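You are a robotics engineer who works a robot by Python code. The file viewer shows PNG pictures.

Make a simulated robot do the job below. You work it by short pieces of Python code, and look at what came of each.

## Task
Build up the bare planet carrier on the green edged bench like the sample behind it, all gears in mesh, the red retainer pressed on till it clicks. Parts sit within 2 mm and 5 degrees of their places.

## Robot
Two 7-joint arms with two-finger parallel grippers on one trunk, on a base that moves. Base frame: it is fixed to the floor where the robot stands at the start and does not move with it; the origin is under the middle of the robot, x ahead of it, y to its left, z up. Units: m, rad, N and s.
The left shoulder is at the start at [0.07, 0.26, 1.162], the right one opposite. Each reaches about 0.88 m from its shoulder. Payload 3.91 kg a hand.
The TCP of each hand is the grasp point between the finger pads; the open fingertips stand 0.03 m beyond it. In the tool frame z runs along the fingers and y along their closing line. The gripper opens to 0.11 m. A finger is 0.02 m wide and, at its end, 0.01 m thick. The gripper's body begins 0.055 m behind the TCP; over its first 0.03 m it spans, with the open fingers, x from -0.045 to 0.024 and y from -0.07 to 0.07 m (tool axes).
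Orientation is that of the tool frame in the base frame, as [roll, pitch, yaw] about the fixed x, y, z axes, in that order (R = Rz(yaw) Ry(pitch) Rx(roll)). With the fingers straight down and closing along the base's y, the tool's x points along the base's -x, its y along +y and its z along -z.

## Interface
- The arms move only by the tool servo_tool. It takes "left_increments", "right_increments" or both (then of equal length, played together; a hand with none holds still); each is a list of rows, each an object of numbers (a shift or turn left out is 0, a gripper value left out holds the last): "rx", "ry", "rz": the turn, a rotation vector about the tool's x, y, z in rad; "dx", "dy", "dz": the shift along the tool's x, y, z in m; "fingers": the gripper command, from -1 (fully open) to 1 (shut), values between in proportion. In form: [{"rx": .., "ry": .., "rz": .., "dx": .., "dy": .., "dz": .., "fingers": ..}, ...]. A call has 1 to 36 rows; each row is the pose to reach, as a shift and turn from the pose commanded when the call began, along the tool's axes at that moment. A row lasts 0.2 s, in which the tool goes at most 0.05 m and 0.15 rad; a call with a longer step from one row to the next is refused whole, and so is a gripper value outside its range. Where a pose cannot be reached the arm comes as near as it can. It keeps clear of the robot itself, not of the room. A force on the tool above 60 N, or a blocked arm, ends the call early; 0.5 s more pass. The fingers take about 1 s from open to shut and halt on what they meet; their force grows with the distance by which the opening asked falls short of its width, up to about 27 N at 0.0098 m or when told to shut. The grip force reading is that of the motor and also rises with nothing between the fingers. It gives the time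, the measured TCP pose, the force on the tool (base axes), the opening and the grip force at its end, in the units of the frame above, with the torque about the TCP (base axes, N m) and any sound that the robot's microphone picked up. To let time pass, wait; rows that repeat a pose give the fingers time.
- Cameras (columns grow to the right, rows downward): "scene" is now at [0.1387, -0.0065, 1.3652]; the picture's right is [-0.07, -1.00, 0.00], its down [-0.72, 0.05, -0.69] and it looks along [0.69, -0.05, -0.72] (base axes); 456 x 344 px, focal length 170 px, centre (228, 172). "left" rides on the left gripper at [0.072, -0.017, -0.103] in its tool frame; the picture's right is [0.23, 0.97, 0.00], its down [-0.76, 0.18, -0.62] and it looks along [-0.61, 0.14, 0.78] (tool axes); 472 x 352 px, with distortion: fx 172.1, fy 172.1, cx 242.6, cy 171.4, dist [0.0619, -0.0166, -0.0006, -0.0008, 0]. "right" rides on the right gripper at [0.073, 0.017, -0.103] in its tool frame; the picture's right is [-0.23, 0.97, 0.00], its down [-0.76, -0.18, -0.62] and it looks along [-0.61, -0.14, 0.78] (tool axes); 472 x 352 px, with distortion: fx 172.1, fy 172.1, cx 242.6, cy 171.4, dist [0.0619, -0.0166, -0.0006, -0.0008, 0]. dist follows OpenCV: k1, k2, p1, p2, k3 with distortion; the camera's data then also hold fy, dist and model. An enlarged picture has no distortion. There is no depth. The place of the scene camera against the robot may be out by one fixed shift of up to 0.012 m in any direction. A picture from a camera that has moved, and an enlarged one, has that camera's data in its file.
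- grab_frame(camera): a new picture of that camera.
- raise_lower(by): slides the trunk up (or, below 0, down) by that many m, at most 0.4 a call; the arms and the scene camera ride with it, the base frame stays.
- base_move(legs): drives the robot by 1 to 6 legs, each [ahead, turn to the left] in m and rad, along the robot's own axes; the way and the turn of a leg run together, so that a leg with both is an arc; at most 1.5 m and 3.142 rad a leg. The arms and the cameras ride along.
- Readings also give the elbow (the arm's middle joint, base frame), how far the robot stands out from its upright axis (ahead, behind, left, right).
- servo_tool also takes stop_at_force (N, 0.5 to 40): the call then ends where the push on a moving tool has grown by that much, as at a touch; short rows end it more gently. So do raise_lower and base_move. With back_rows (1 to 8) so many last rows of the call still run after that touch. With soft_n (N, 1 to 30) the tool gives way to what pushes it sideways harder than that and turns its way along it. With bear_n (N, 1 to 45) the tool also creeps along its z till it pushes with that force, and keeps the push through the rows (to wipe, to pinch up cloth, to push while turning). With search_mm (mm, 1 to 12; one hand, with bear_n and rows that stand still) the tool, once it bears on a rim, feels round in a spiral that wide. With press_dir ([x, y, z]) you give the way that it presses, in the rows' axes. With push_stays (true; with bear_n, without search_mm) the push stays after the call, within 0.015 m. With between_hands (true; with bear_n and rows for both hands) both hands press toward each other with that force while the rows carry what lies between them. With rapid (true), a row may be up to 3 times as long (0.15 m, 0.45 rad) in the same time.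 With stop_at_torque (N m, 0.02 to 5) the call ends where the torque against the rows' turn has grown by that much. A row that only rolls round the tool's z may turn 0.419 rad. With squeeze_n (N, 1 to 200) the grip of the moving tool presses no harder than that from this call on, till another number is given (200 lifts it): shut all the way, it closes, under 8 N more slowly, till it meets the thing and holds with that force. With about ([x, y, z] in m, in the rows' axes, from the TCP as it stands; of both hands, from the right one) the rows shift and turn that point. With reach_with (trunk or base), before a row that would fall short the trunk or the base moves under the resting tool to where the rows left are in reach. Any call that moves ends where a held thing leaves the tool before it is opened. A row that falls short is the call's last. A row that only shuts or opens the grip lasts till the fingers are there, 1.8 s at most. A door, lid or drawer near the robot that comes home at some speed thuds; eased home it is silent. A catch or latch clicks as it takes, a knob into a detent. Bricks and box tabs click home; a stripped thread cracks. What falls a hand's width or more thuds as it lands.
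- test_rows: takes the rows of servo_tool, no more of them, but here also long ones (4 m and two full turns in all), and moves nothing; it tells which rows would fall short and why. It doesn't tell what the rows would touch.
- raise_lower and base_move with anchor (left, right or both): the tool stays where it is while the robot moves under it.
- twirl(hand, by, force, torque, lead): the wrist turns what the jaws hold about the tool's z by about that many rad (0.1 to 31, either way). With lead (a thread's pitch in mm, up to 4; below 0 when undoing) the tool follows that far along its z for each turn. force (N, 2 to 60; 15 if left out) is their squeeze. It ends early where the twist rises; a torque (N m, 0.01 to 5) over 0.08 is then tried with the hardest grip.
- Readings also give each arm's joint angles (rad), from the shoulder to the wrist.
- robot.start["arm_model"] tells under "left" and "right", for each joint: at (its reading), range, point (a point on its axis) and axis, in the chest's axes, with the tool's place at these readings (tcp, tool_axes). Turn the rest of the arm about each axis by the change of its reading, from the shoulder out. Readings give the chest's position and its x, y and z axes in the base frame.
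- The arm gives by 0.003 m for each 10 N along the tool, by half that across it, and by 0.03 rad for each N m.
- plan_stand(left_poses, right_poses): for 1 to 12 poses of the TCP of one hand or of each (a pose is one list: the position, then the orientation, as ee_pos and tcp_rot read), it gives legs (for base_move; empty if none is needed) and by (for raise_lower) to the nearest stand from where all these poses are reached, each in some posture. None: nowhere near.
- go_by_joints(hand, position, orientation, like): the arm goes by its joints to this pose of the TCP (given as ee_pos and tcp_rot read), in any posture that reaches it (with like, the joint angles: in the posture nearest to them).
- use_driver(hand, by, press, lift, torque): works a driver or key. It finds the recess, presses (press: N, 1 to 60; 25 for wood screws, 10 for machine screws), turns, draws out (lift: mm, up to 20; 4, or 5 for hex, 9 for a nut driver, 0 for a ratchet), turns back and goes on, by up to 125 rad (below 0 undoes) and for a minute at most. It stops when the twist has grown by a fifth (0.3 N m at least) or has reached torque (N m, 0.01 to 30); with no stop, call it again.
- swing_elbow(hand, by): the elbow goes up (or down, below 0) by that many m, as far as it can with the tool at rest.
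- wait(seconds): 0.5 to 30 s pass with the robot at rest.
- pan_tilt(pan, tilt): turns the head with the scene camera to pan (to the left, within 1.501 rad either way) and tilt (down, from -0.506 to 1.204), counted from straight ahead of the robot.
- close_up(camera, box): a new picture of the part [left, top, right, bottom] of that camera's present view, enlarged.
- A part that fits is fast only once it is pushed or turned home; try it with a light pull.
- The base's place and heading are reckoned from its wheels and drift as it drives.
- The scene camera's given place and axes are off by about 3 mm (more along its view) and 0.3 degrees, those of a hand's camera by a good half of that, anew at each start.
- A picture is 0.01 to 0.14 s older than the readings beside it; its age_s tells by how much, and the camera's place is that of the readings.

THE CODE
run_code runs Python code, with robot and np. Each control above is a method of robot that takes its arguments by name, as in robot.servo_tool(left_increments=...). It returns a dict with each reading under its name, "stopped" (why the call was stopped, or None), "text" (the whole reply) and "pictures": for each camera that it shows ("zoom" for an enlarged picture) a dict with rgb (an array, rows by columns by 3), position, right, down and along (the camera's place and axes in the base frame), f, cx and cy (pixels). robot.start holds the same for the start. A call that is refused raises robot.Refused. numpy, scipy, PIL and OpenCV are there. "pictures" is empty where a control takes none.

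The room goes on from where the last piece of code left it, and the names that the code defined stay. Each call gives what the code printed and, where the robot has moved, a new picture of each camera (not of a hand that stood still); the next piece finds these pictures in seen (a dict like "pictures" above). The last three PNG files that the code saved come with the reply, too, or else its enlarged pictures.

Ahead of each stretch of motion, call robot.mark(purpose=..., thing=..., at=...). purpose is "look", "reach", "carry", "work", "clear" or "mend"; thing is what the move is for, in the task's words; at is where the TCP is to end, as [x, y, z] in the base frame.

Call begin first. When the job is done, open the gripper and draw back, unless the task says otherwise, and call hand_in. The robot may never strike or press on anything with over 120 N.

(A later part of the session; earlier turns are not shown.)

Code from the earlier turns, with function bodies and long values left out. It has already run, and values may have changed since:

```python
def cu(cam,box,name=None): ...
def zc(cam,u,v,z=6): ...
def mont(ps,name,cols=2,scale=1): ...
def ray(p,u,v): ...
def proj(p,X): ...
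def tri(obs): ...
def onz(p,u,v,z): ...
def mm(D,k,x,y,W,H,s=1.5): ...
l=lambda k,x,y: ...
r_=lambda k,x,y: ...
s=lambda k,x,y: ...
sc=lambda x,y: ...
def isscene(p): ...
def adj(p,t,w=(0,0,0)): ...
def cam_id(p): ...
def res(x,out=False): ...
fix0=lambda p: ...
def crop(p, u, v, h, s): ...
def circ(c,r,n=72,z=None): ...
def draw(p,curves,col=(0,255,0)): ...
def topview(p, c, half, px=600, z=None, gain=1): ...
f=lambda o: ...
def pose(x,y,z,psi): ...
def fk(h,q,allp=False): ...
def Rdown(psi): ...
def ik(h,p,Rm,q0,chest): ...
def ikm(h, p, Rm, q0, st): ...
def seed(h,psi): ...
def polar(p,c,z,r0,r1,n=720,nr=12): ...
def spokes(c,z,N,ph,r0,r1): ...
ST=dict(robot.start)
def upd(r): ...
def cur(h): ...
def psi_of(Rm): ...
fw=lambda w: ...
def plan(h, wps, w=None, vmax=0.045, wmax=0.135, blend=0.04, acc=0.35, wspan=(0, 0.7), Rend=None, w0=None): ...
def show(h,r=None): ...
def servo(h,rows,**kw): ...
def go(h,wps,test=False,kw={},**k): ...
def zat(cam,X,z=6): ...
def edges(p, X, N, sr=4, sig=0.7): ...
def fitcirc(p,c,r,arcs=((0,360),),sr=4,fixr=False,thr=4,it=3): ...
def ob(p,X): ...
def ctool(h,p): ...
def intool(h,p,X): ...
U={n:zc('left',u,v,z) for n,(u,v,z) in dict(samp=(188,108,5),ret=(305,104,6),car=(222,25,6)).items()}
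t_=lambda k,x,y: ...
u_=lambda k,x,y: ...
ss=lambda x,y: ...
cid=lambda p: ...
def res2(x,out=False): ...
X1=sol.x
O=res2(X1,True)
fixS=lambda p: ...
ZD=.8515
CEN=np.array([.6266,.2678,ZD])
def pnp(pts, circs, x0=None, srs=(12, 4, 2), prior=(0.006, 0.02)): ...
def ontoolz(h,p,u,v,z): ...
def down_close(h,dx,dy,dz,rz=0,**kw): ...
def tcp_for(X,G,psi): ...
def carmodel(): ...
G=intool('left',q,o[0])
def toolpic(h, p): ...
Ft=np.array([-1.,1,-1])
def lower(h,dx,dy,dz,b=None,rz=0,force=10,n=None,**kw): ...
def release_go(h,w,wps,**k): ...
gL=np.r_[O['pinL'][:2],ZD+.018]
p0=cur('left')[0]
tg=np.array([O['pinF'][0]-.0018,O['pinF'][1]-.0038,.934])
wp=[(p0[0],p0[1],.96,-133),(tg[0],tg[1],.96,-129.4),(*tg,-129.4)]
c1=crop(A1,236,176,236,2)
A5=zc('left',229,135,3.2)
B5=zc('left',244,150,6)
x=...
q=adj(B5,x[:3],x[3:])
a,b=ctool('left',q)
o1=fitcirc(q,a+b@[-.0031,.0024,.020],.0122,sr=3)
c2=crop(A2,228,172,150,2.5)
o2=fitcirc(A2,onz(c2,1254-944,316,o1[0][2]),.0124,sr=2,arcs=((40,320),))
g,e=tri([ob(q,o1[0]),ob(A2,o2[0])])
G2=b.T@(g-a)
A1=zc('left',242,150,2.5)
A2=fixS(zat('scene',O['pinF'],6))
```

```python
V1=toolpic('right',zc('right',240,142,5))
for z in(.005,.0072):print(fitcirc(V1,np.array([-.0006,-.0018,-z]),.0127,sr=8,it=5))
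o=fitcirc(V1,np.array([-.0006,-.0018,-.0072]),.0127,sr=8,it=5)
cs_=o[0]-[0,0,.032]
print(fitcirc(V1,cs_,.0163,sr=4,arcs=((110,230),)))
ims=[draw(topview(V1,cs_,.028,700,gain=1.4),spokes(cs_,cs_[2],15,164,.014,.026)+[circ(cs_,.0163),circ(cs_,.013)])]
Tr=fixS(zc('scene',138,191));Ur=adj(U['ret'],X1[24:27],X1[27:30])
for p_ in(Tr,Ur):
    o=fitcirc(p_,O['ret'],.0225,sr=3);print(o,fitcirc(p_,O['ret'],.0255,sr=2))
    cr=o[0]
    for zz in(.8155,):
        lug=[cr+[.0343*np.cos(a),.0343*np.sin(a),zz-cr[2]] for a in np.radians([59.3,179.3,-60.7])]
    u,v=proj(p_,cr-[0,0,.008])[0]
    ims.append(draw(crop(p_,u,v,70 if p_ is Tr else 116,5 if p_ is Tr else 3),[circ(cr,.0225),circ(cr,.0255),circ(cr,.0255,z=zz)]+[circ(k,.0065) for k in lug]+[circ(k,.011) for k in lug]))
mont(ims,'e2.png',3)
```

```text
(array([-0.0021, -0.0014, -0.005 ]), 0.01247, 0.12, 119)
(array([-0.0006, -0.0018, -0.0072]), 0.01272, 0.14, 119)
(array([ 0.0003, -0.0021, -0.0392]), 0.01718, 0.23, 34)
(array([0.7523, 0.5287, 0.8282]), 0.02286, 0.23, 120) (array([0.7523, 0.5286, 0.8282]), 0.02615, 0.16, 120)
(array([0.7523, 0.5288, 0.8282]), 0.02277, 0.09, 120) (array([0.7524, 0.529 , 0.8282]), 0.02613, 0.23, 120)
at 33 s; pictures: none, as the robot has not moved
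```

View /workdir/runs/start0/e2.png

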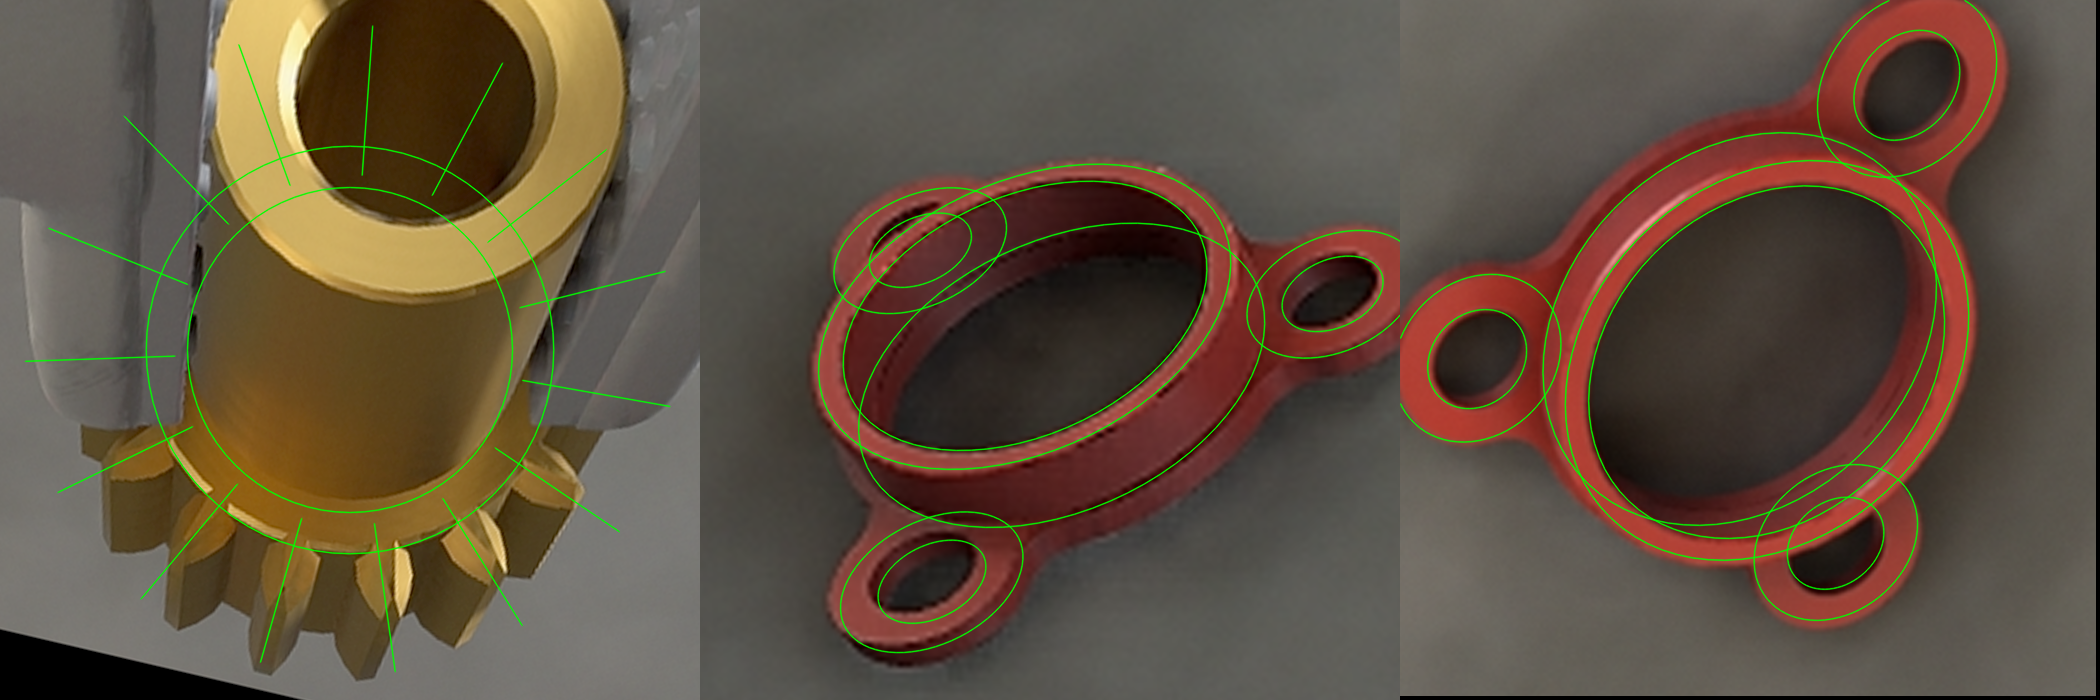

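```python
def both(rl,rr,delay_l=0,delay_r=0,**kw):
    rl=[{}]*delay_l+rl;rr=[{}]*delay_r+rr
    n=max(len(rl),len(rr));rl=rl+[rl[-1]]*(n-len(rl));rr=rr+[rr[-1]]*(n-len(rr))
    rl=[r_ or dict(dx=0.) for r_ in rl];rr=[r_ or dict(dx=0.) for r_ in rr]
    t=robot.test_rows(left_increments=rl,right_increments=rr)['text'];print(n,t)
    assert 'every row' in t and 'short' not in t
    r=upd(robot.servo_tool(left_increments=rl,right_increments=rr,**kw));show('left');show('right',r);return r
p0=cur('left')[0]
robot.mark(purpose='clear',thing='second planet gear',at=[float(v) for v in p0])
r=servo('left',[dict(fingers=fw(.044))])
rl=plan('left',[(p0[0],p0[1],.975,-129.4),(.7528,.5269,.95,-120.7),(.7528,.5269,.874,-120.7)],w=.07,wspan=(.4,1))
rr=plan('right',[(CEN[0],CEN[1],.982,-97.5),(CEN[0],CEN[1],.962,-97.5)])
robot.mark(purpose='carry',thing='sun gear',at=[float(CEN[0]),float(CEN[1]),.91])
r=both(rl,rr,delay_r=max(2,len(rl)-len(rr)))
A1=zc('right',242,125,2);A2=fixS(zat('scene',O['pinC'],6))
mont([draw(crop(A1,236,176,236,2),carmodel()),draw(crop(A2,228,172,180,2.5),carmodel())],'e3.png')
```

```text
left [0.658  0.2744 0.8946] psi -129.35 zax [-0.0021  0.0031] F [0.5, -0.8, 0.5] M [0.0, 0.02, -0.01] w 0.0443 g 0.0 q [1.881, 0.19, -2.025, 1.995, -1.098, 0.126, 0.885] stop None t 34.3
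    left_mean force [-0.41, 0.41, -0.17]
    right_mean force [-0.16, 0.09, -1.77]
    left joints allow a turn about the tool's z of [4.014, -2.094]
13 every row is in reach
left [0.7532 0.5271 0.8756] psi -120.99 zax [-0.0004 -0.0056] F [0.3, -0.5, 0.5] M [-0.02, -0.01, 0.02] w 0.0705 g 0.0 q [1.838, 0.557, -2.199, 1.477, -1.103, 0.272, 0.18] stop None t 37.2
right [0.625  0.2699 0.9598] psi -97.32 zax [-0.0016  0.0002] F [0.7, 0.2, -2.5] M [-0.01, 0.01, -0.01] w 0.0242 g 27.0 q [1.943, -0.244, -1.785, 1.641, -1.237, 0.337, -0.92] stop None t 37.2
    left joints allow a turn about the tool's z of [3.316, -2.967]
    right joints allow a turn about the tool's z of [3.84, -2.269]
at 37 s; pictures: scene, right, left, e3.png
```

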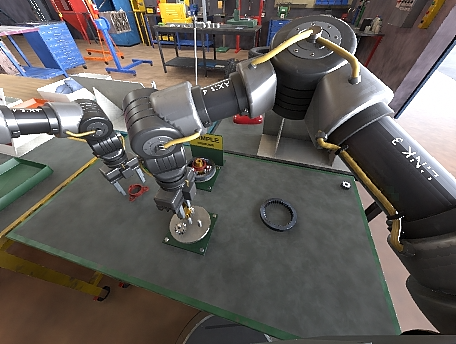

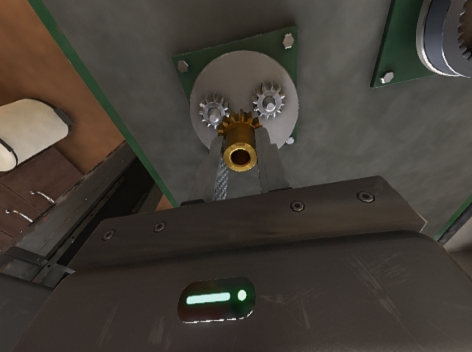

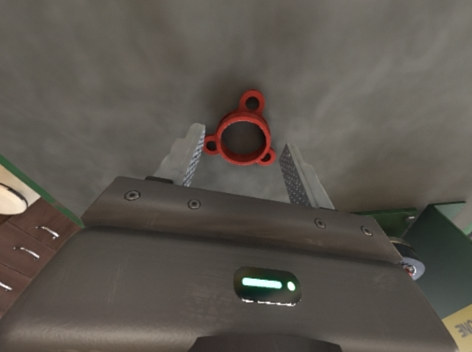

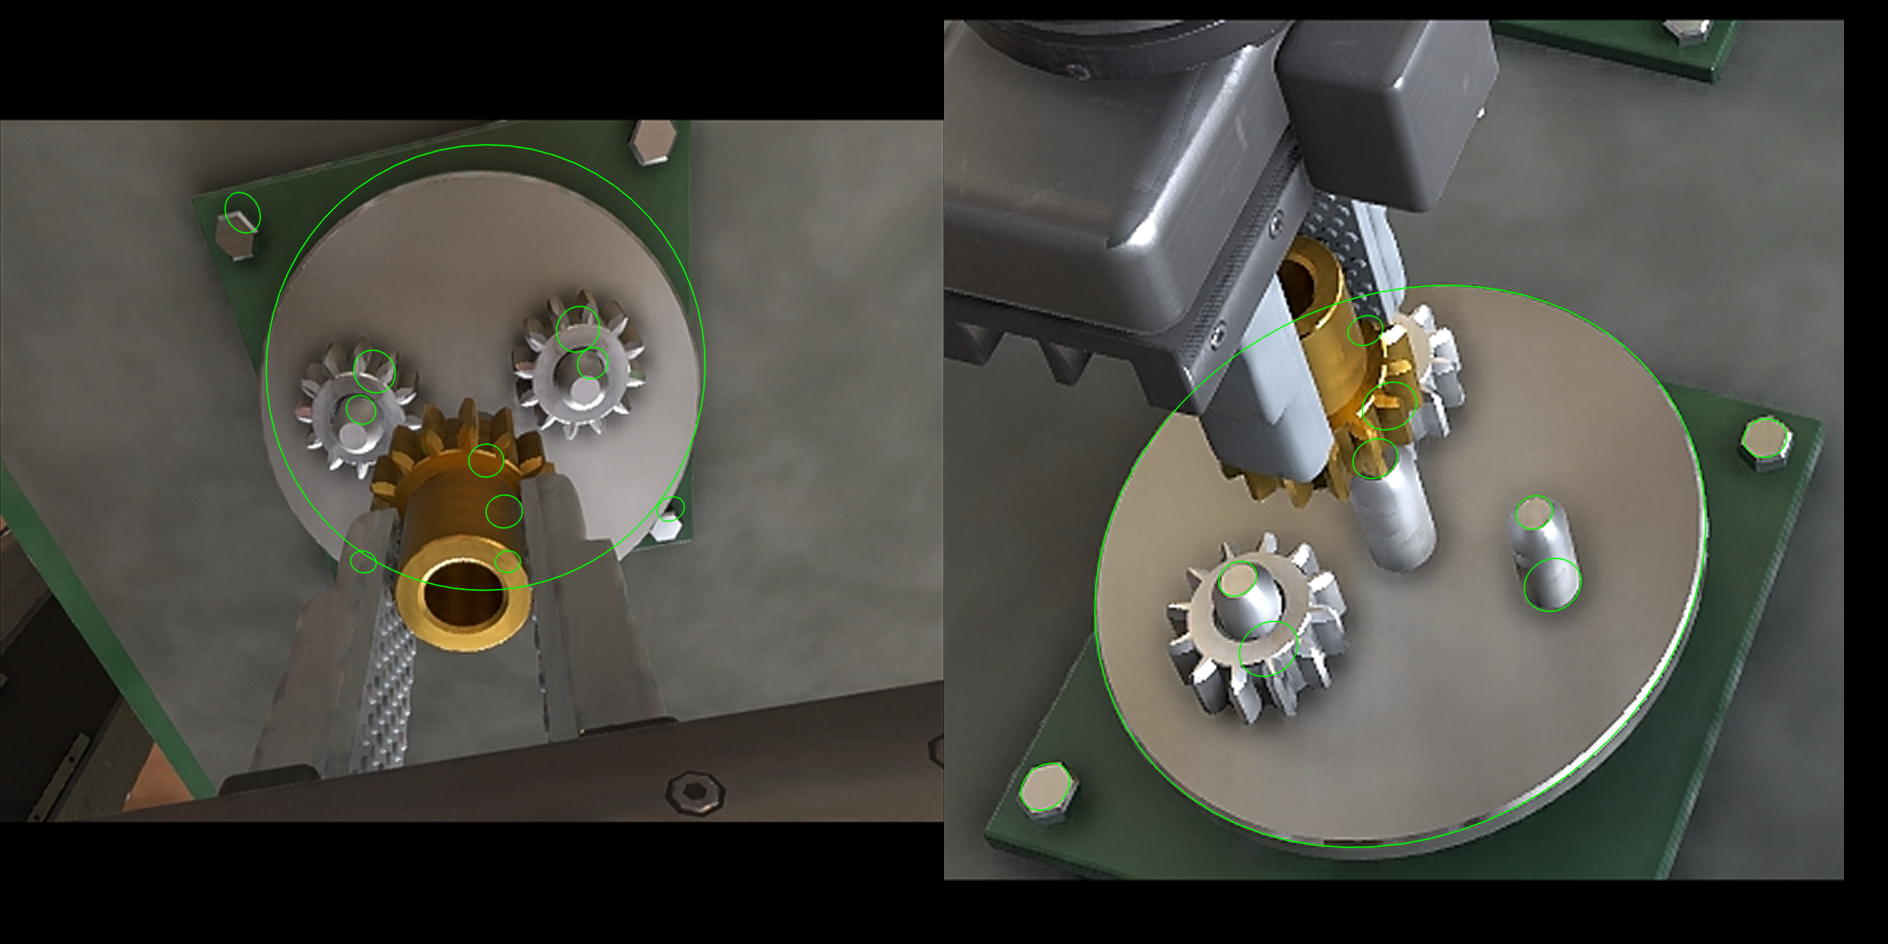

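```python
c1=crop(A1,236,176,236,2);A5=zc('right',244,105,3);B5=zc('right',240,142,5);A6=zc('right',213,110,6);A7=zc('right',268,100,6)
x=pnp([(c1,235,239,O['bFL']),(c1,654,139,O['bBL']),(c1,352,437,O['pinL']),(c1,586,390,O['pinF']),(c1,667,529,O['bBR'])],[(A5,CEN,.0648,((-40,200),)),(A6,O['pinL'],.0036,((0,360),)),(A7,O['pinF'],.0036,((0,360),))],srs=(4,2))
q=adj(B5,x[:3],x[3:]);a,b=ctool('right',q);print(a,b[:,2],psi_of(b))
o1=fitcirc(q,a+b@[.0006,-.0018,.0072],.0127,sr=3);print(o1)
o2=fitcirc(A2,o1[0],.0127,sr=4,arcs=((-150,10),),fixr=True);print(o2)
g,e=tri([ob(q,o1[0]),ob(A2,o2[0])]);G2=b.T@(g-a);print(g,e,G2)
for GG in(G2,np.array([.0006,-.0018,.0072])):print('move in tool',b.T@(O['pinC']-(a+b@(GG+[0,0,.05]))))
gF=np.r_[O['pinF'][:2],ZD+.018];gs=a+b@(G2+[0,0,.032])
mont([draw(topview(adj(A6,x[:3],x[3:]),gL,.025,600),spokes(gL,gL[2],12,5.6,.0175,.024)+[circ(gL,.0121)]),draw(topview(adj(A7,x[:3],x[3:]),gF,.025,600),spokes(gF,gF[2],12,5.6,.0175,.024)+[circ(gF,.0121)]),
 draw(topview(q,gs,.028,600,gain=1.4),spokes(gs,gs[2],15,20.6,.014,.026)+[circ(gs,.0163),circ(gs,.013)]),draw(topview(A2,gs,.035,600,gain=1.4),spokes(gs,gs[2],15,20.6,.02,.026)+[circ(gs,.0163),circ(gs,.013)])],'e2.png',2)
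```

```text
pnp [ 0.003   0.0028 -0.0049  0.0059 -0.0028 -0.0009] pt res [ 0.1 -3.  -1.2 -2.1  1.1 -0.8 -0.4  0.5 -0.4 -0.2] edges 137 rms 0.57
[0.6267 0.2724 0.9538] [ 0.0018  0.0058 -1.    ] -97.39312962114153
(array([0.6249, 0.2732, 0.9466]), 0.01275, 0.24, 120)
(array([0.6236, 0.2724, 0.9466]), 0.0127, 0.58, 40)
[0.6245 0.2727 0.9455] [np.float64(0.2), np.float64(0.2)] [-0.     -0.0022  0.0083]
move in tool [-0.005   0.0025  0.0071]
move in tool [-0.0056  0.0021  0.0083]
at 37 s; pictures: e2.png
```

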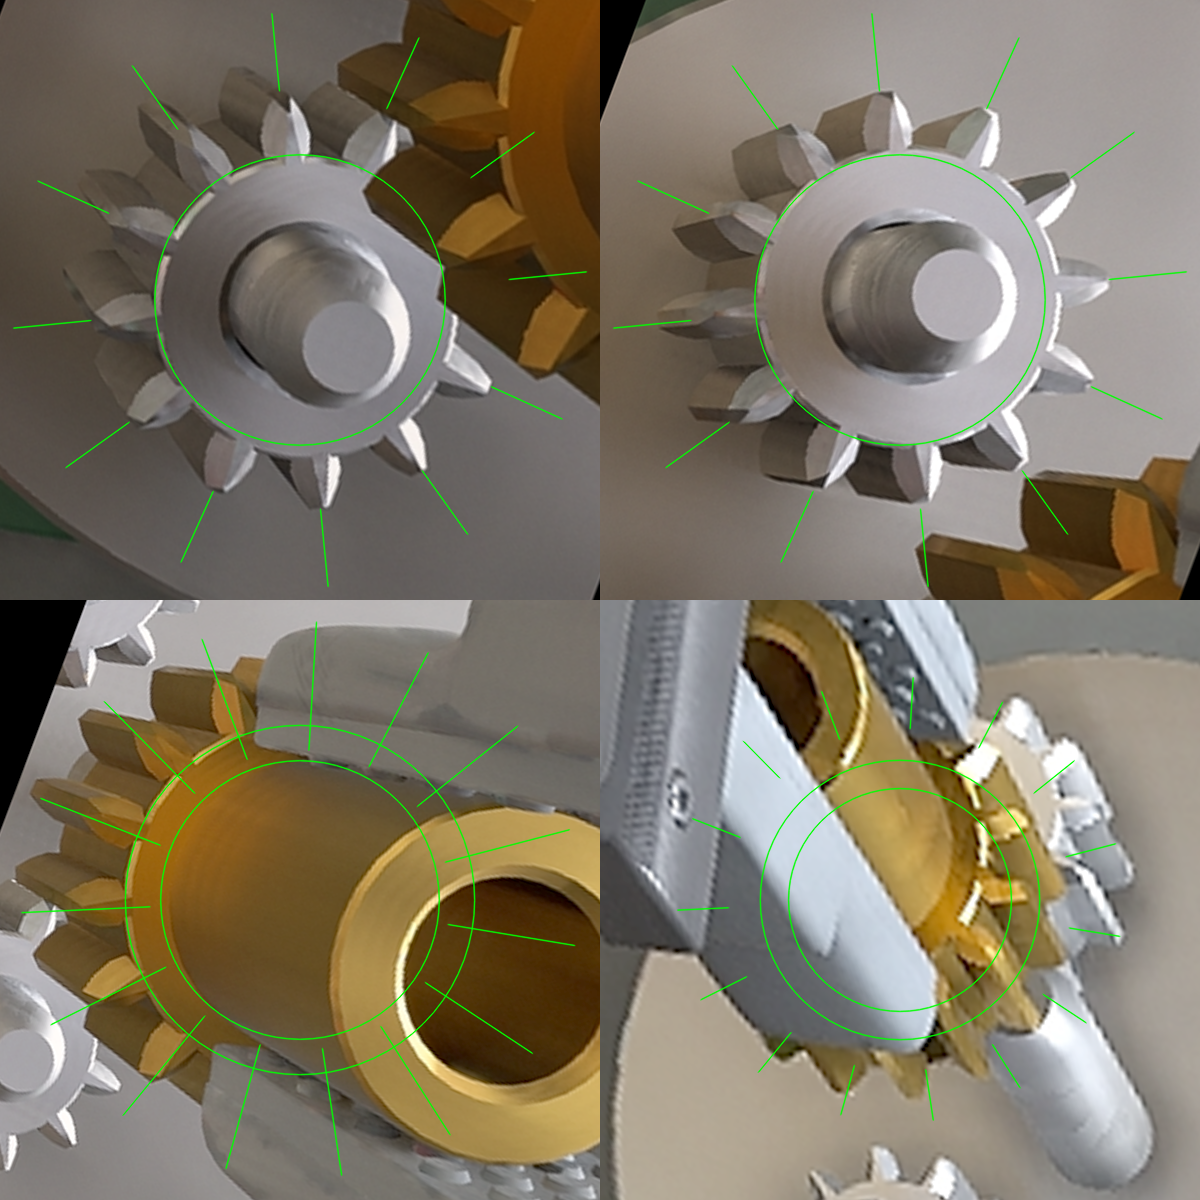

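```python
print(gs,g)
cs=[circ(g,.0127),circ(gs,.0163),circ(gs,.013),circ(gs-[0,0,.018],.021)]+spokes(gs,gs[2],15,20.6,.0163,.021)
u,v=proj(A2,gs)[0]
mont([draw(crop(A2,u,v,70,5.5),cs),crop(A2,u,v,70,5.5),draw(crop(q,236,176,176,2.18),cs)],'e2.png',2)
```

```text
[0.6245 0.2729 0.9135] [0.6245 0.2727 0.9455]
at 37 s; pictures: e2.png
```

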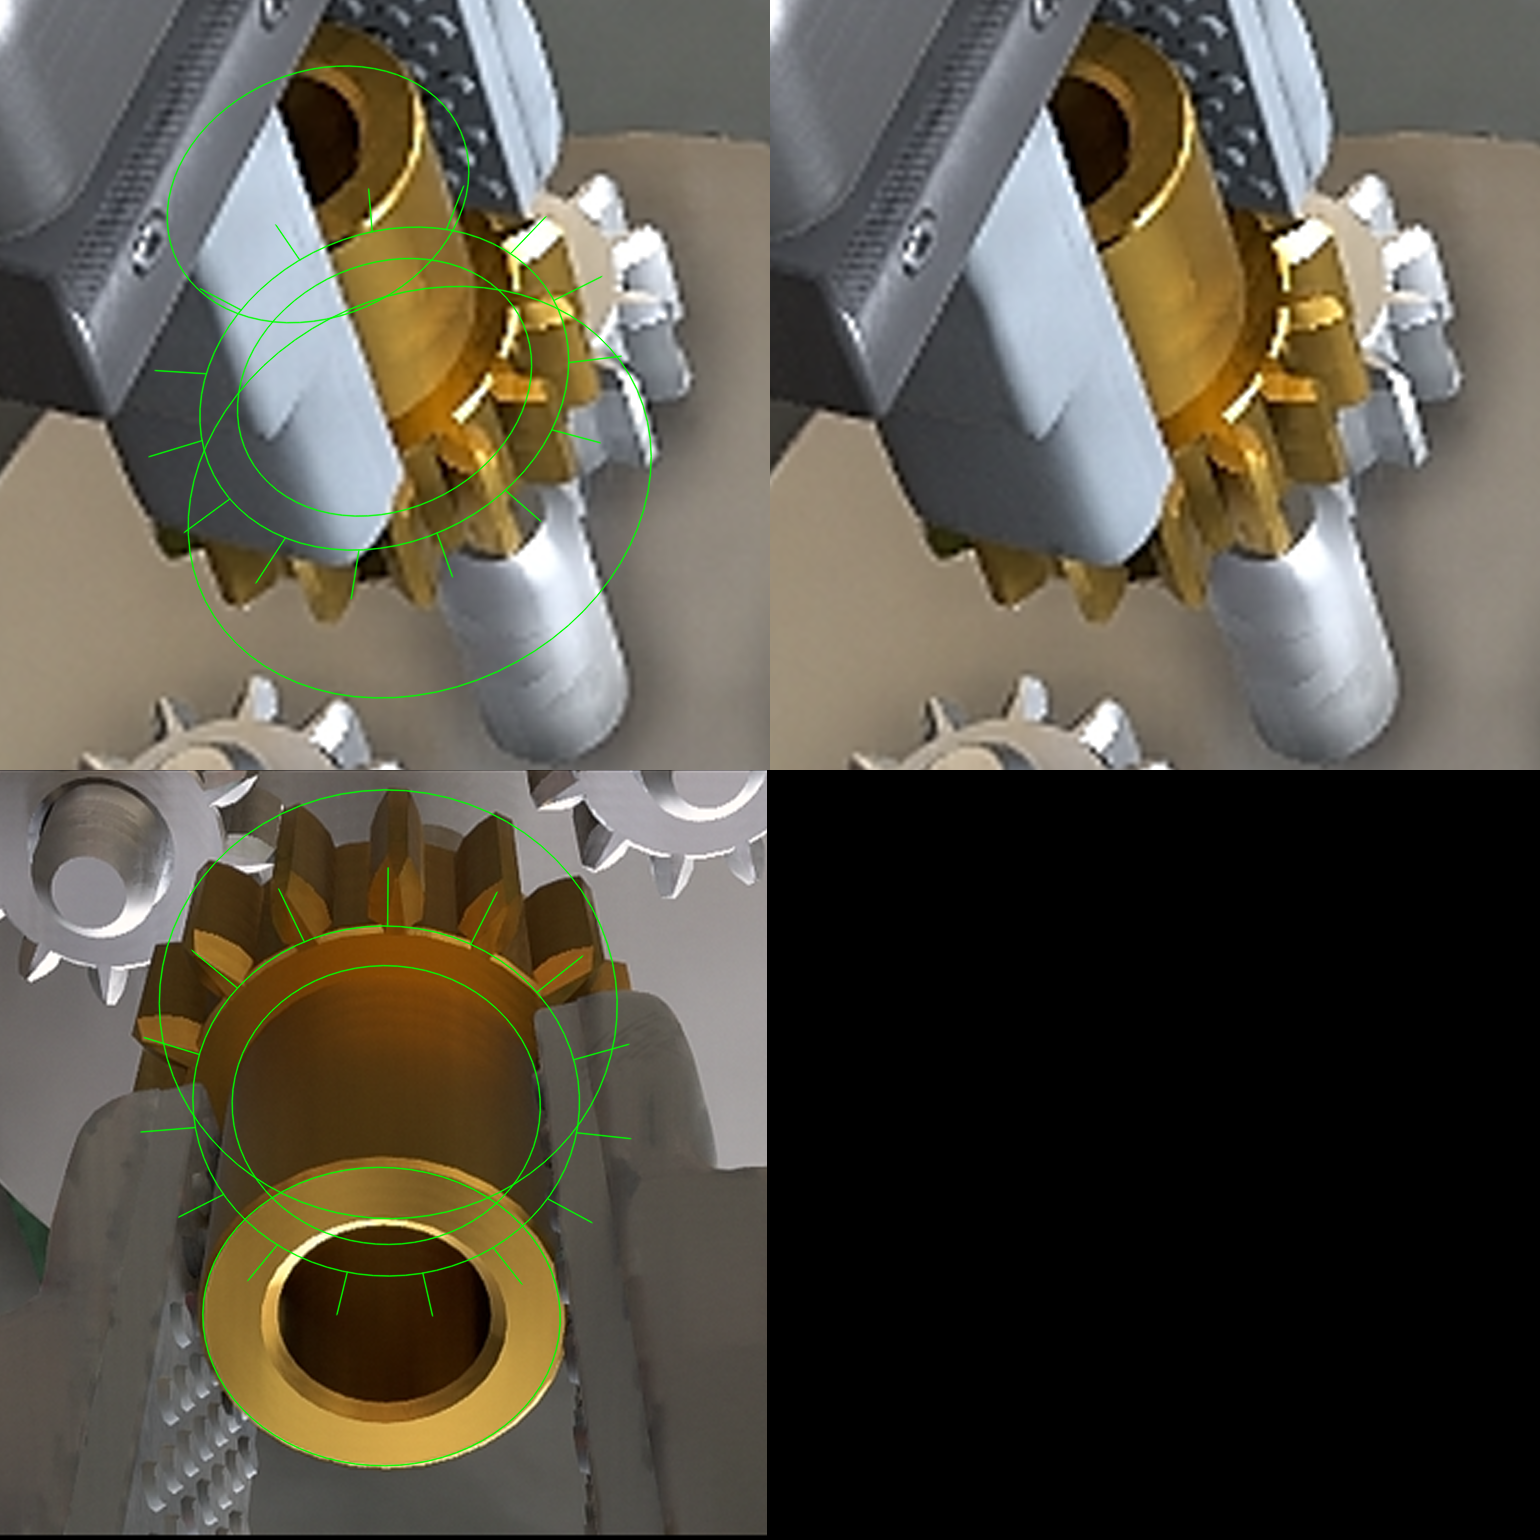

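```python
c2=crop(A2,u,v,70,5.5)
g,e=tri([ob(q,o1[0]),(c2,281,141)]);print(g,e,b.T@(g-a))
o1=fitcirc(q,g,.0123,sr=2);o1b=fitcirc(q,g,.0083,sr=3);print(o1,o1b)
o2=fitcirc(A2,g,.0122,sr=2,arcs=((-160,0),),fixr=True);print(o2)
g,e=tri([ob(q,o1b[0]),ob(A2,o2[0])]);G2=b.T@(g-a);print(g,e,G2)
gs=a+b@(G2+[0,0,.030])
cs=[circ(g,.0122),circ(g,.0083),circ(gs,.016),circ(gs,.0125),circ(gs-[0,0,.018],.0205)]+spokes(gs,gs[2],15,20.6,.016,.0205)
mont([draw(c2,cs),draw(crop(q,236,176,176,2.18),cs),draw(topview(q,gs,.028,770,gain=1.4),cs),draw(topview(A2,gs,.035,770,gain=1.4),cs)],'e3.png',2)
print('move in tool',b.T@(O['pinC']-(a+b@(G2+[0,0,.048]))))
```

```text
[0.626  0.2755 0.9505] [np.float64(0.1), np.float64(0.1)] [ 0.003  -0.0011  0.0033]
(array([0.6259, 0.2756, 0.9505]), 0.01231, 0.23, 120) (array([0.6259, 0.2757, 0.9505]), 0.00832, 0.01, 119)
(array([0.6257, 0.2755, 0.9505]), 0.0122, 0.16, 50)
[0.6259 0.2756 0.9503] [np.float64(0.0), np.float64(0.0)] [ 0.0031 -0.0012  0.0035]
move in tool [-0.0081  0.0015  0.0139]
at 37 s; pictures: e3.png
```

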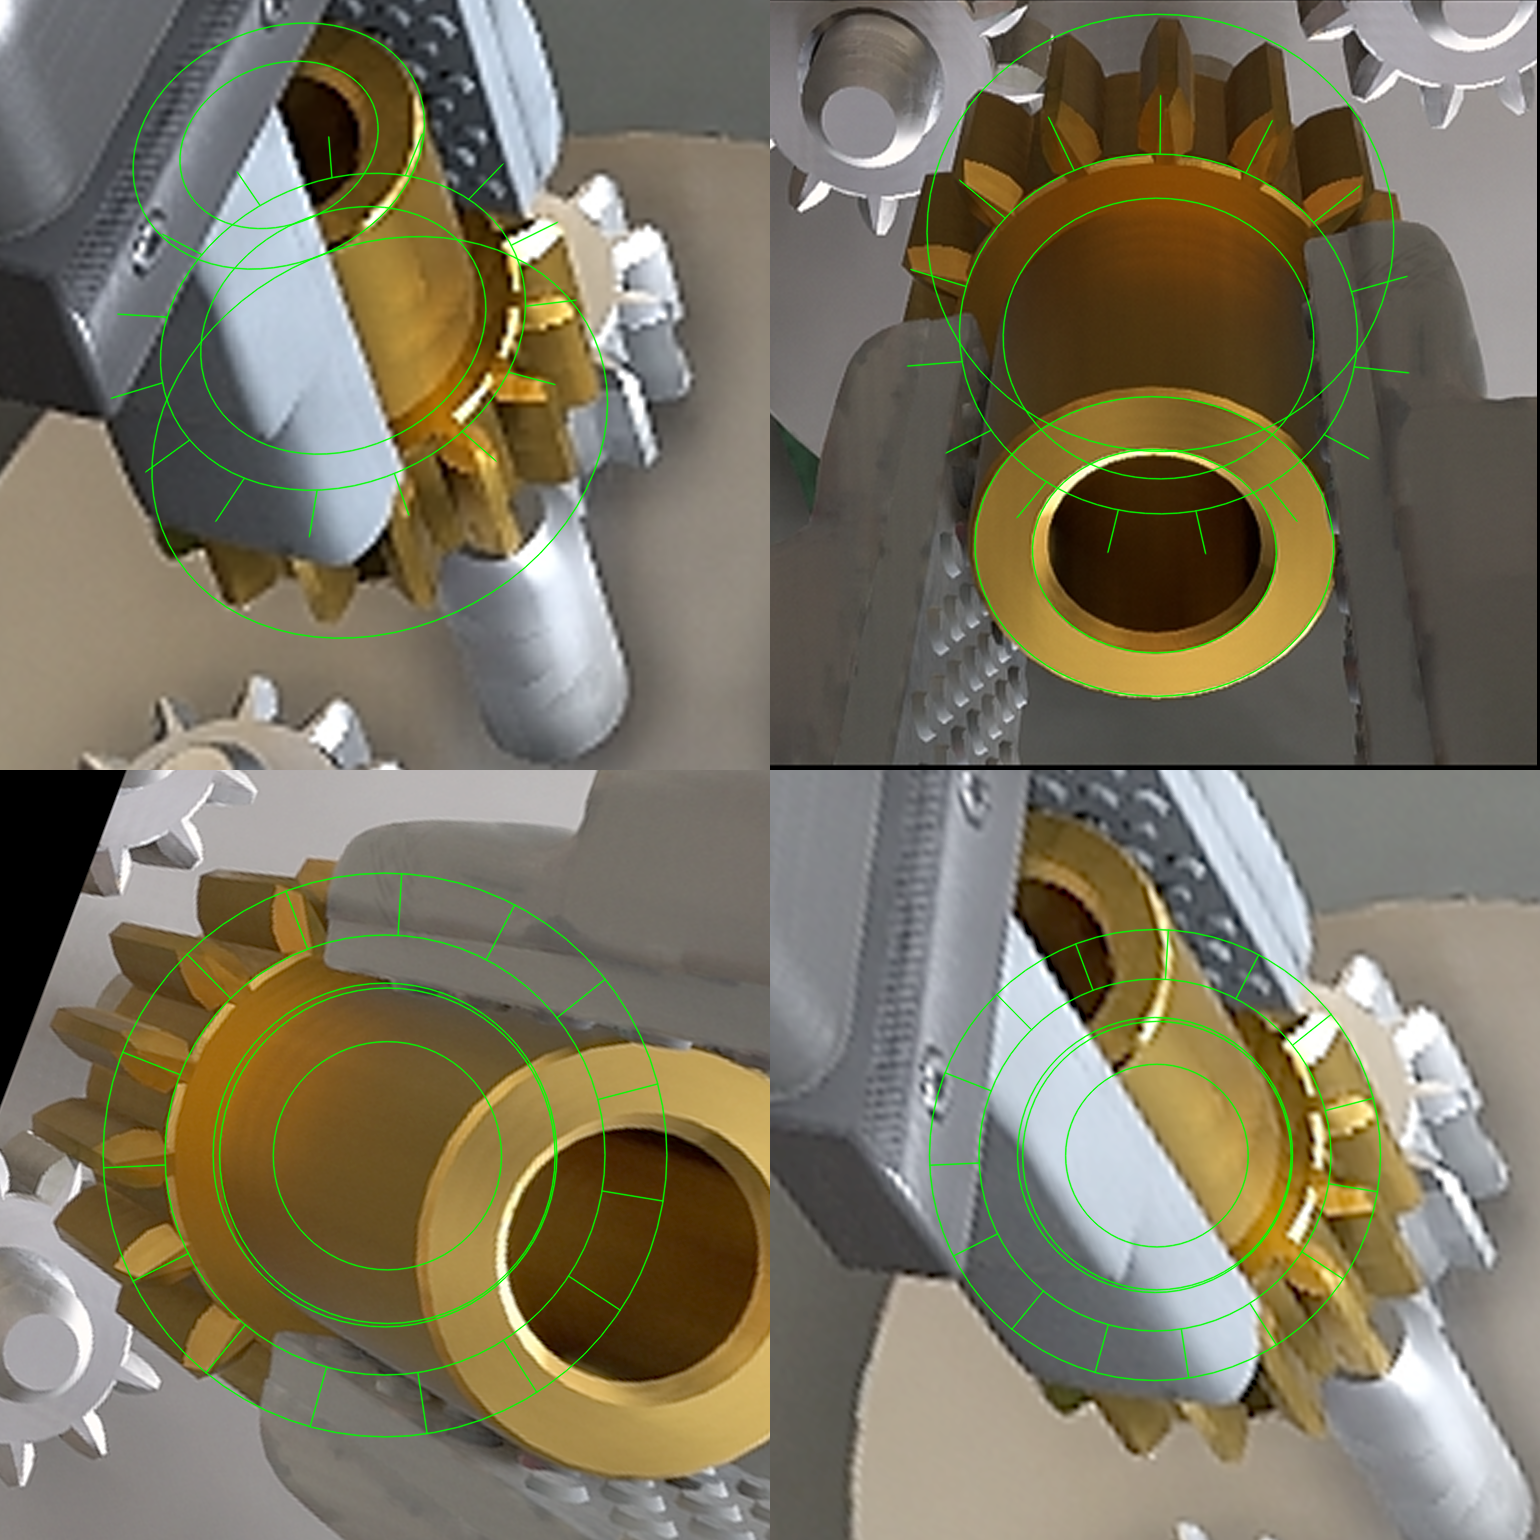

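```python
robot.mark(purpose='carry',thing='sun gear',at=[.6255,.2617,.910])
r=lower('right',-.0083,.0015,.051,b,rz=-.028,n=11)
A1=zc('right',242,135,2.5);A2=fixS(zat('scene',O['pinC'],6))
mont([crop(A1,236,176,236,1.6),draw(crop(A2,228,172,150,2.5),[circ(O['pinC'],.0122,z=.9005)])],'e2.png')
```

```text
right [0.626  0.2609 0.9126] psi -96.00 zax [-0.0007 -0.0009] F [-0.9, 2.2, -1.0] M [0.05, 0.07, 0.0] w 0.0242 g 27.5 q [1.848, -0.237, -1.854, 1.665, -1.197, 0.236, -0.937] stop None t 39.9
    right joints allow a turn about the tool's z of [4.014, -2.094]
at 40 s; pictures: scene, right, e2.png
```

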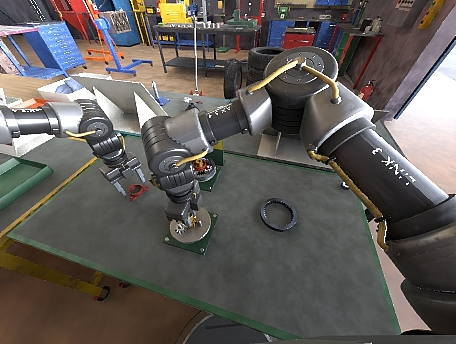

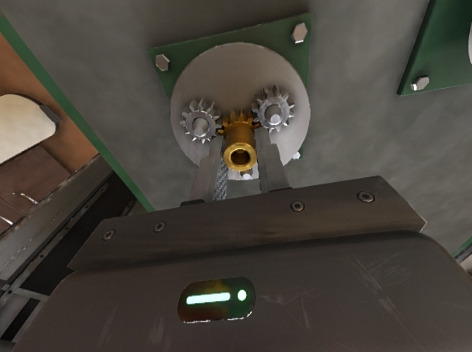

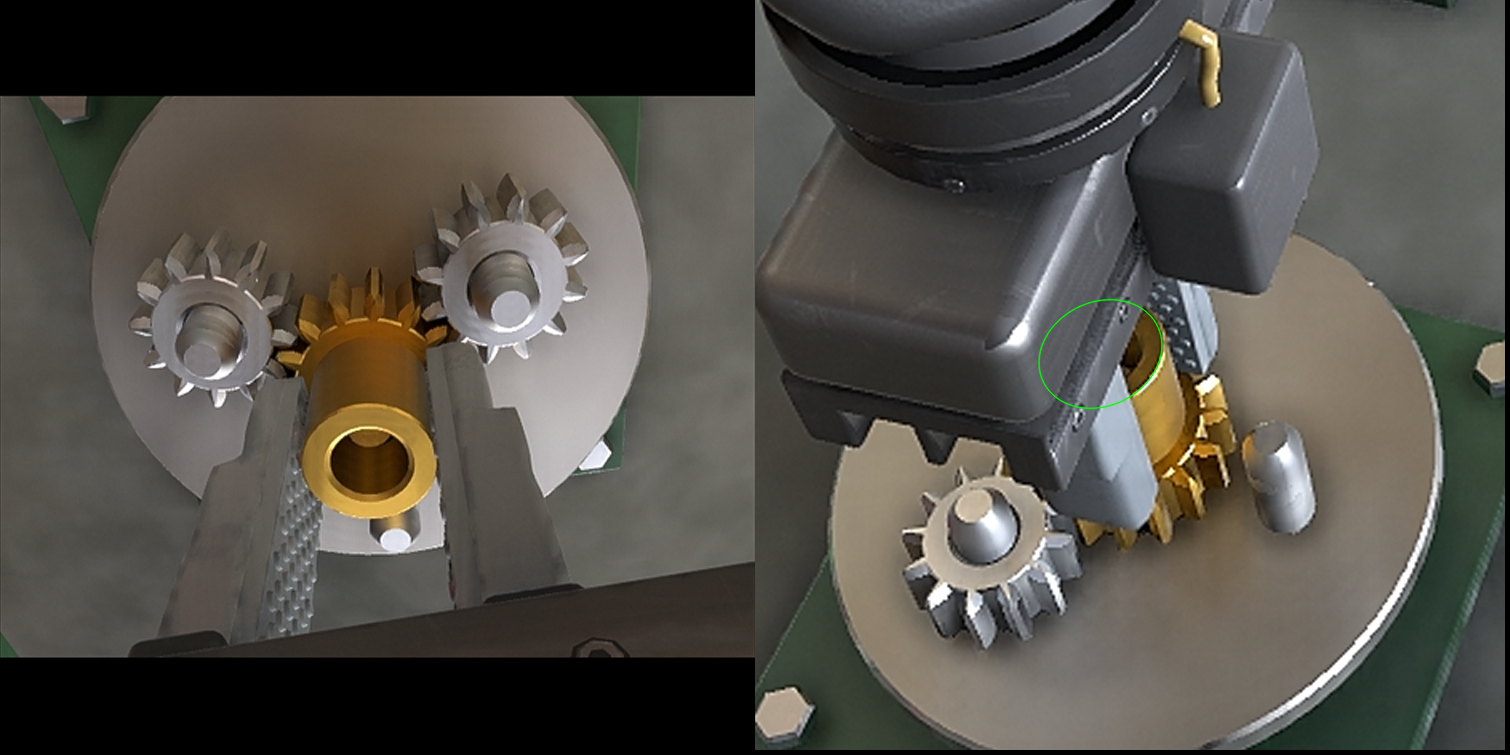

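```python
p0=cur('right')[0];c=np.array([.8737,-.3093,.8278])
wp=[(p0[0],p0[1],.995,-96),(c[0],c[1]-.002,.945,-106),(c[0],c[1]-.002,.877,-106)]
go('right',wp,test=True)
robot.mark(purpose='clear',thing='sun gear',at=[float(v) for v in p0])
r=servo('right',[dict(fingers=fw(.031))])
robot.mark(purpose='reach',thing='third planet gear',at=[.874,-.311,.85])
r=go('right',wp,w=.052,wspan=(.35,1))
A1=zc('right',240,138,4);A2=fixS(zat('scene',c,6));A3=fixS(zat('scene',O['pinC'],6))
cs=spokes(c,c[2],12,-1,.0175,.024)+[circ(c,.0124)]
gS=np.r_[O['pinC'][:2],ZD+.018]
mont([draw(crop(A1,236,176,175,2),cs),draw(crop(A2,228,172,87.5,4),cs),draw(topview(A3,gS,.07,700),spokes(gL,gL[2],12,5.6,.0175,.022)+spokes(gF,gL[2],12,5.6,.0175,.022)+spokes(gS,gL[2],15,20.6,.021,.026))],'e2.png')
```

```text
19 every row is in reach
right [0.6263 0.2603 0.912 ] psi -96.00 zax [-0.0007 -0.0009] F [-0.4, -0.2, 0.2] M [0.0, 0.0, 0.03] w 0.0314 g 0.1 q [1.848, -0.237, -1.854, 1.665, -1.197, 0.236, -0.937] stop None t 40.7
    left_mean force [-0.02, 0.1, 0.04]
    right_mean force [-0.34, 1.0, -0.65]
    right joints allow a turn about the tool's z of [4.014, -2.094]
right [ 0.8748 -0.3124  0.8759] psi -105.80 zax [-0.002   0.0026] F [0.0, -0.7, -0.2] M [-0.03, 0.01, 0.0] w 0.0526 g 0.0 q [1.859, 0.899, -2.236, 1.311, -1.19, 0.284, -2.267] stop None t 45.0
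    right joints allow a turn about the tool's z of [5.411, -0.873]
at 45 s; pictures: scene, right, e2.png
```

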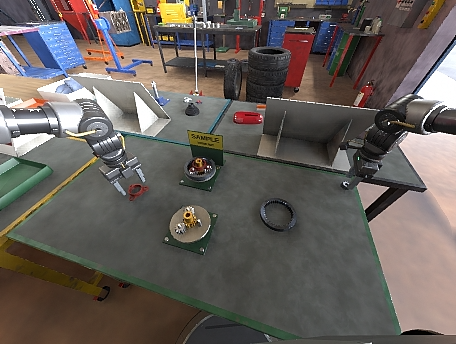

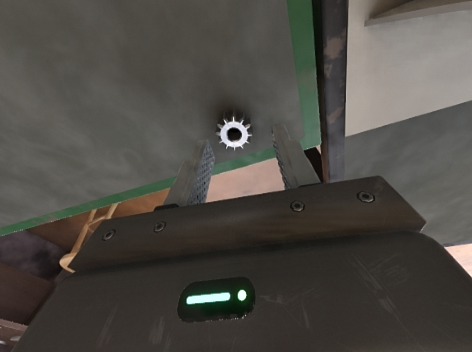

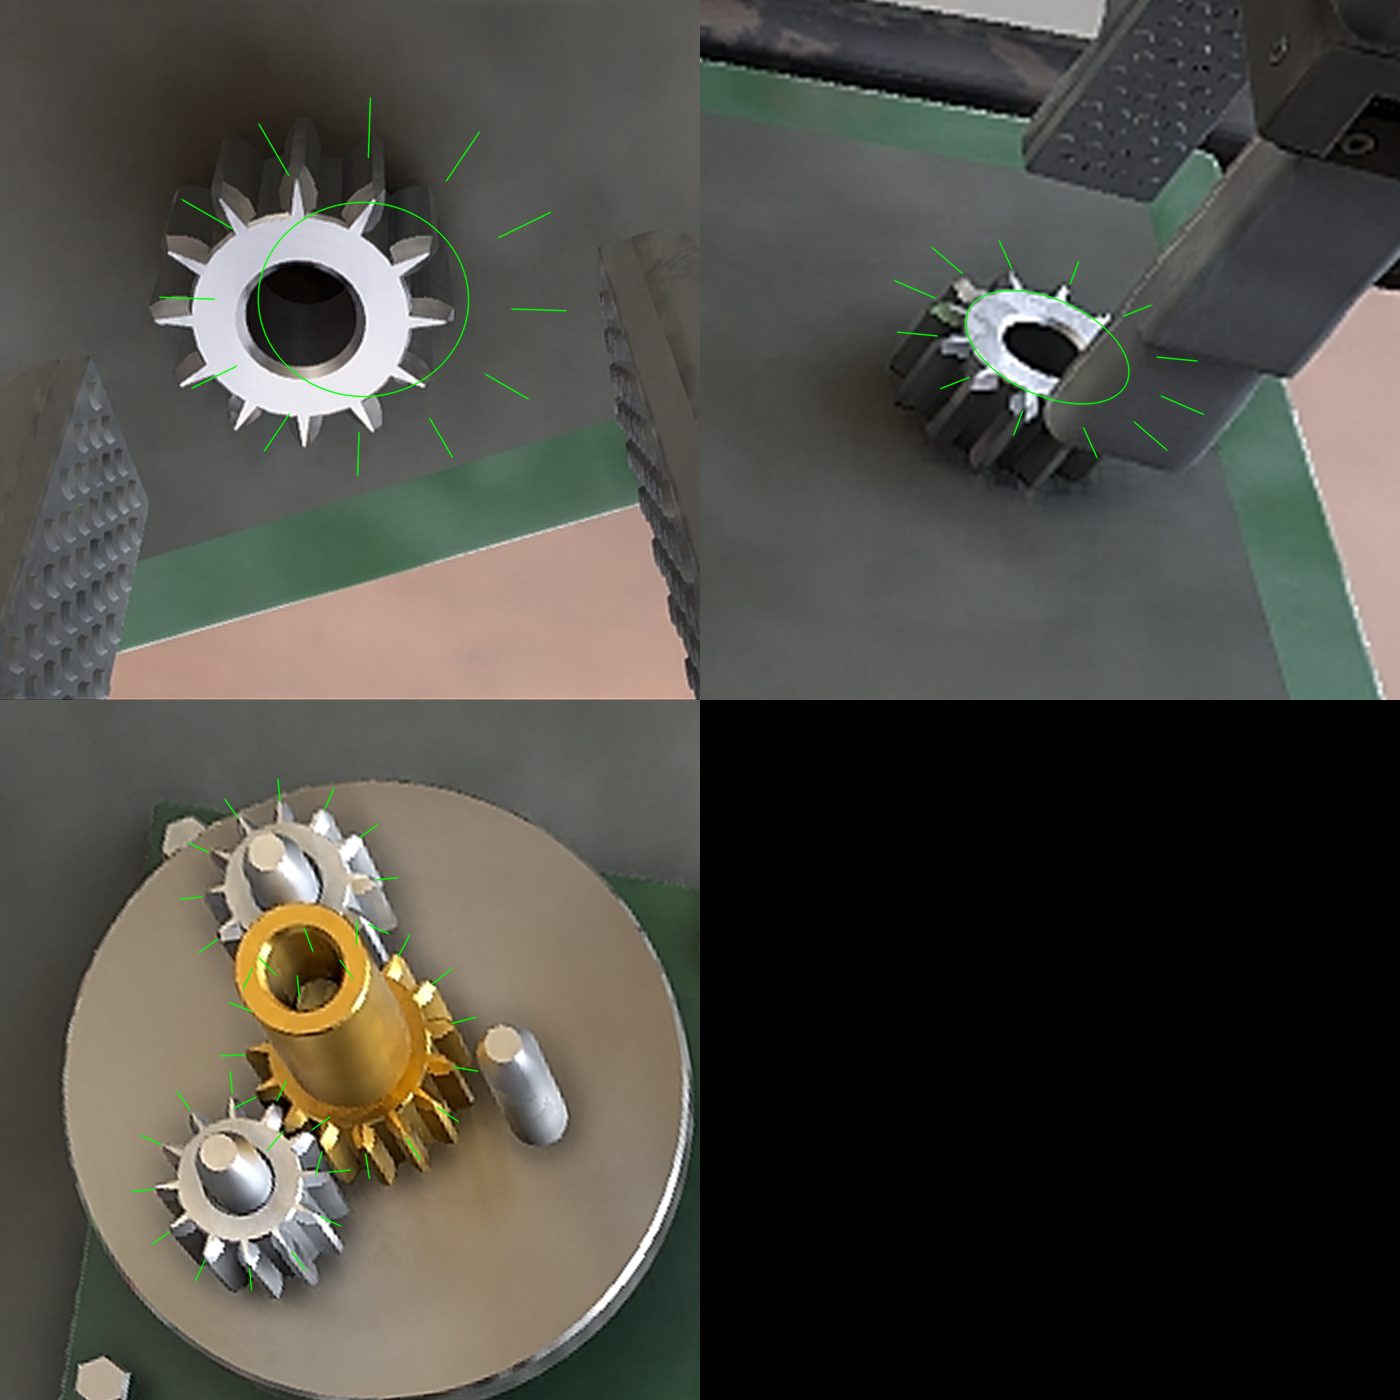

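```python
tp=toolpic('right',zc('right',234,134,6));ca=toolpic('right',crop(A1,236,176,175,2))
for z in(.036,.039,.042,.045):
    c0=onz(ca,301,316,-z);print(fitcirc(tp,c0,.0122,sr=6,it=4),fitcirc(tp,c0,.0073,sr=4,it=4))
# reference radii from the seated planets, same camera
print(fitcirc(adj(A7,x[:3],x[3:]),gF,.0121,sr=2),fitcirc(adj(A7,x[:3],x[3:]),gF,.0074,sr=2,arcs=((0,180),)))
c2=crop(A2,228,172,87.5,4)
Rm=Rdown(-105.8)
# fingertips in the scene view: far finger corners
for z in(.836,.839,.842): print(z,Rm.T@(onz(c2,337,170,z)-c),Rm.T@(onz(c2,449,203,z)-c))
cw=crop(A1,236,176,175,2)
for z in(.028,.03):print(ontoolz('right',cw,598,246,z),ontoolz('right',cw,90,356,z),ontoolz('right',cw,149,500,z))
c0=onz(ca,301,316,-.039)
mont([draw(topview(tp,c0,.025,600),spokes(c0,c0[2],12,15,.0175,.024))],'e3.png',1)
```

```text
(array([-0.0067, -0.0063, -0.036 ]), 0.01189, 0.06, 103) (array([-0.0067, -0.0063, -0.036 ]), 0.00714, 0.0, 120)
(array([-0.0053, -0.0068, -0.039 ]), 0.01215, 0.02, 102) (array([-0.0053, -0.0068, -0.039 ]), 0.0073, 0.01, 120)
(array([-0.0039, -0.0073, -0.042 ]), 0.0124, 0.01, 102) (array([-0.0039, -0.0073, -0.042 ]), 0.00745, 0.02, 120)
(array([-0.0024, -0.0078, -0.045 ]), 0.01266, 0.02, 102) (array([-0.0033, -0.0075, -0.045 ]), 0.00676, 0.28, 102)
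(array([0.6588, 0.2795, 0.8695]), 0.01245, 0.39, 104) (array([0.6586, 0.2788, 0.8695]), 0.00782, 0.2, 38)
0.836 [ 0.0033  0.0341 -0.0082] [-0.014   0.0329 -0.0082]
0.839 [ 0.0048  0.0305 -0.0112] [-0.0123  0.0293 -0.0112]
0.842 [ 0.0064  0.0269 -0.0142] [-0.0107  0.0258 -0.0142]
[0.0118 0.0261 0.028 ] [ 0.0118 -0.0275  0.028 ] [-0.0069 -0.0274  0.028 ]
[0.0109 0.0262 0.03  ] [ 0.0109 -0.0282  0.03  ] [-0.0081 -0.0281  0.03  ]
at 45 s; pictures: e3.png
```

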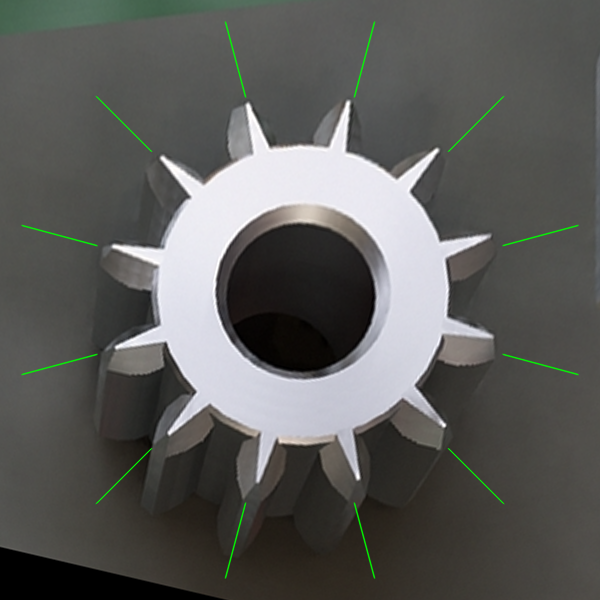

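```python
robot.mark(purpose='reach',thing='third planet gear',at=[.870,-.308,.852])
r=down_close('right',.0029,-.006,.024,rz=-.005)
assert .030<ST['right_grip_width']<.034
B5=zc('right',240,150,6)
for z in(.014,.016):print('in hand',fitcirc(toolpic('right',B5),np.r_[-.0024,-.0008,-z],.01215,sr=10,it=5))
p0=cur('right')[0]
tg=np.array([.6206,.227,.945])
wp=[(p0[0],p0[1],.95,-106),(tg[0],tg[1],.965,-99.4),(*tg,-99.4)]
go('right',wp,test=True)
robot.mark(purpose='carry',thing='third planet gear',at=[float(tg[0]),float(tg[1]),.893])
r=go('right',wp,blend=.06)
A1=zc('right',242,115,1.8);A2=fixS(zat('scene',O['pinC'],6))
mont([draw(crop(adj(A1,x[:3],x[3:]),236,176,236,2),carmodel()),draw(crop(A2,228,172,180,2.5),carmodel())],'e3.png')
```

```text
right [ 0.8705 -0.3066  0.8505] psi -105.34 zax [-0.0007  0.0033] F [-0.1, -0.1, 0.8] M [0.02, -0.01, 0.01] w 0.0325 g 26.9 q [1.806, 0.902, -2.227, 1.33, -1.145, 0.251, -2.248] stop None t 47.3
    right joints allow a turn about the tool's z of [5.411, -0.873]
in hand (array([-0.0013, -0.0012, -0.014 ]), 0.01219, 0.22, 109)
in hand (array([-0.0004, -0.0014, -0.016 ]), 0.0127, 0.28, 101)
18 every row is in reach
right [0.6227 0.2275 0.9453] psi -99.73 zax [-0.0002  0.0021] F [-0.4, -0.1, -0.4] M [0.04, 0.0, 0.0] w 0.0325 g 27.1 q [1.916, -0.148, -1.805, 1.81, -1.211, 0.265, -0.813] stop None t 51.4
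    right joints allow a turn about the tool's z of [3.84, -2.269]
at 51 s; pictures: scene, right, e3.png
```

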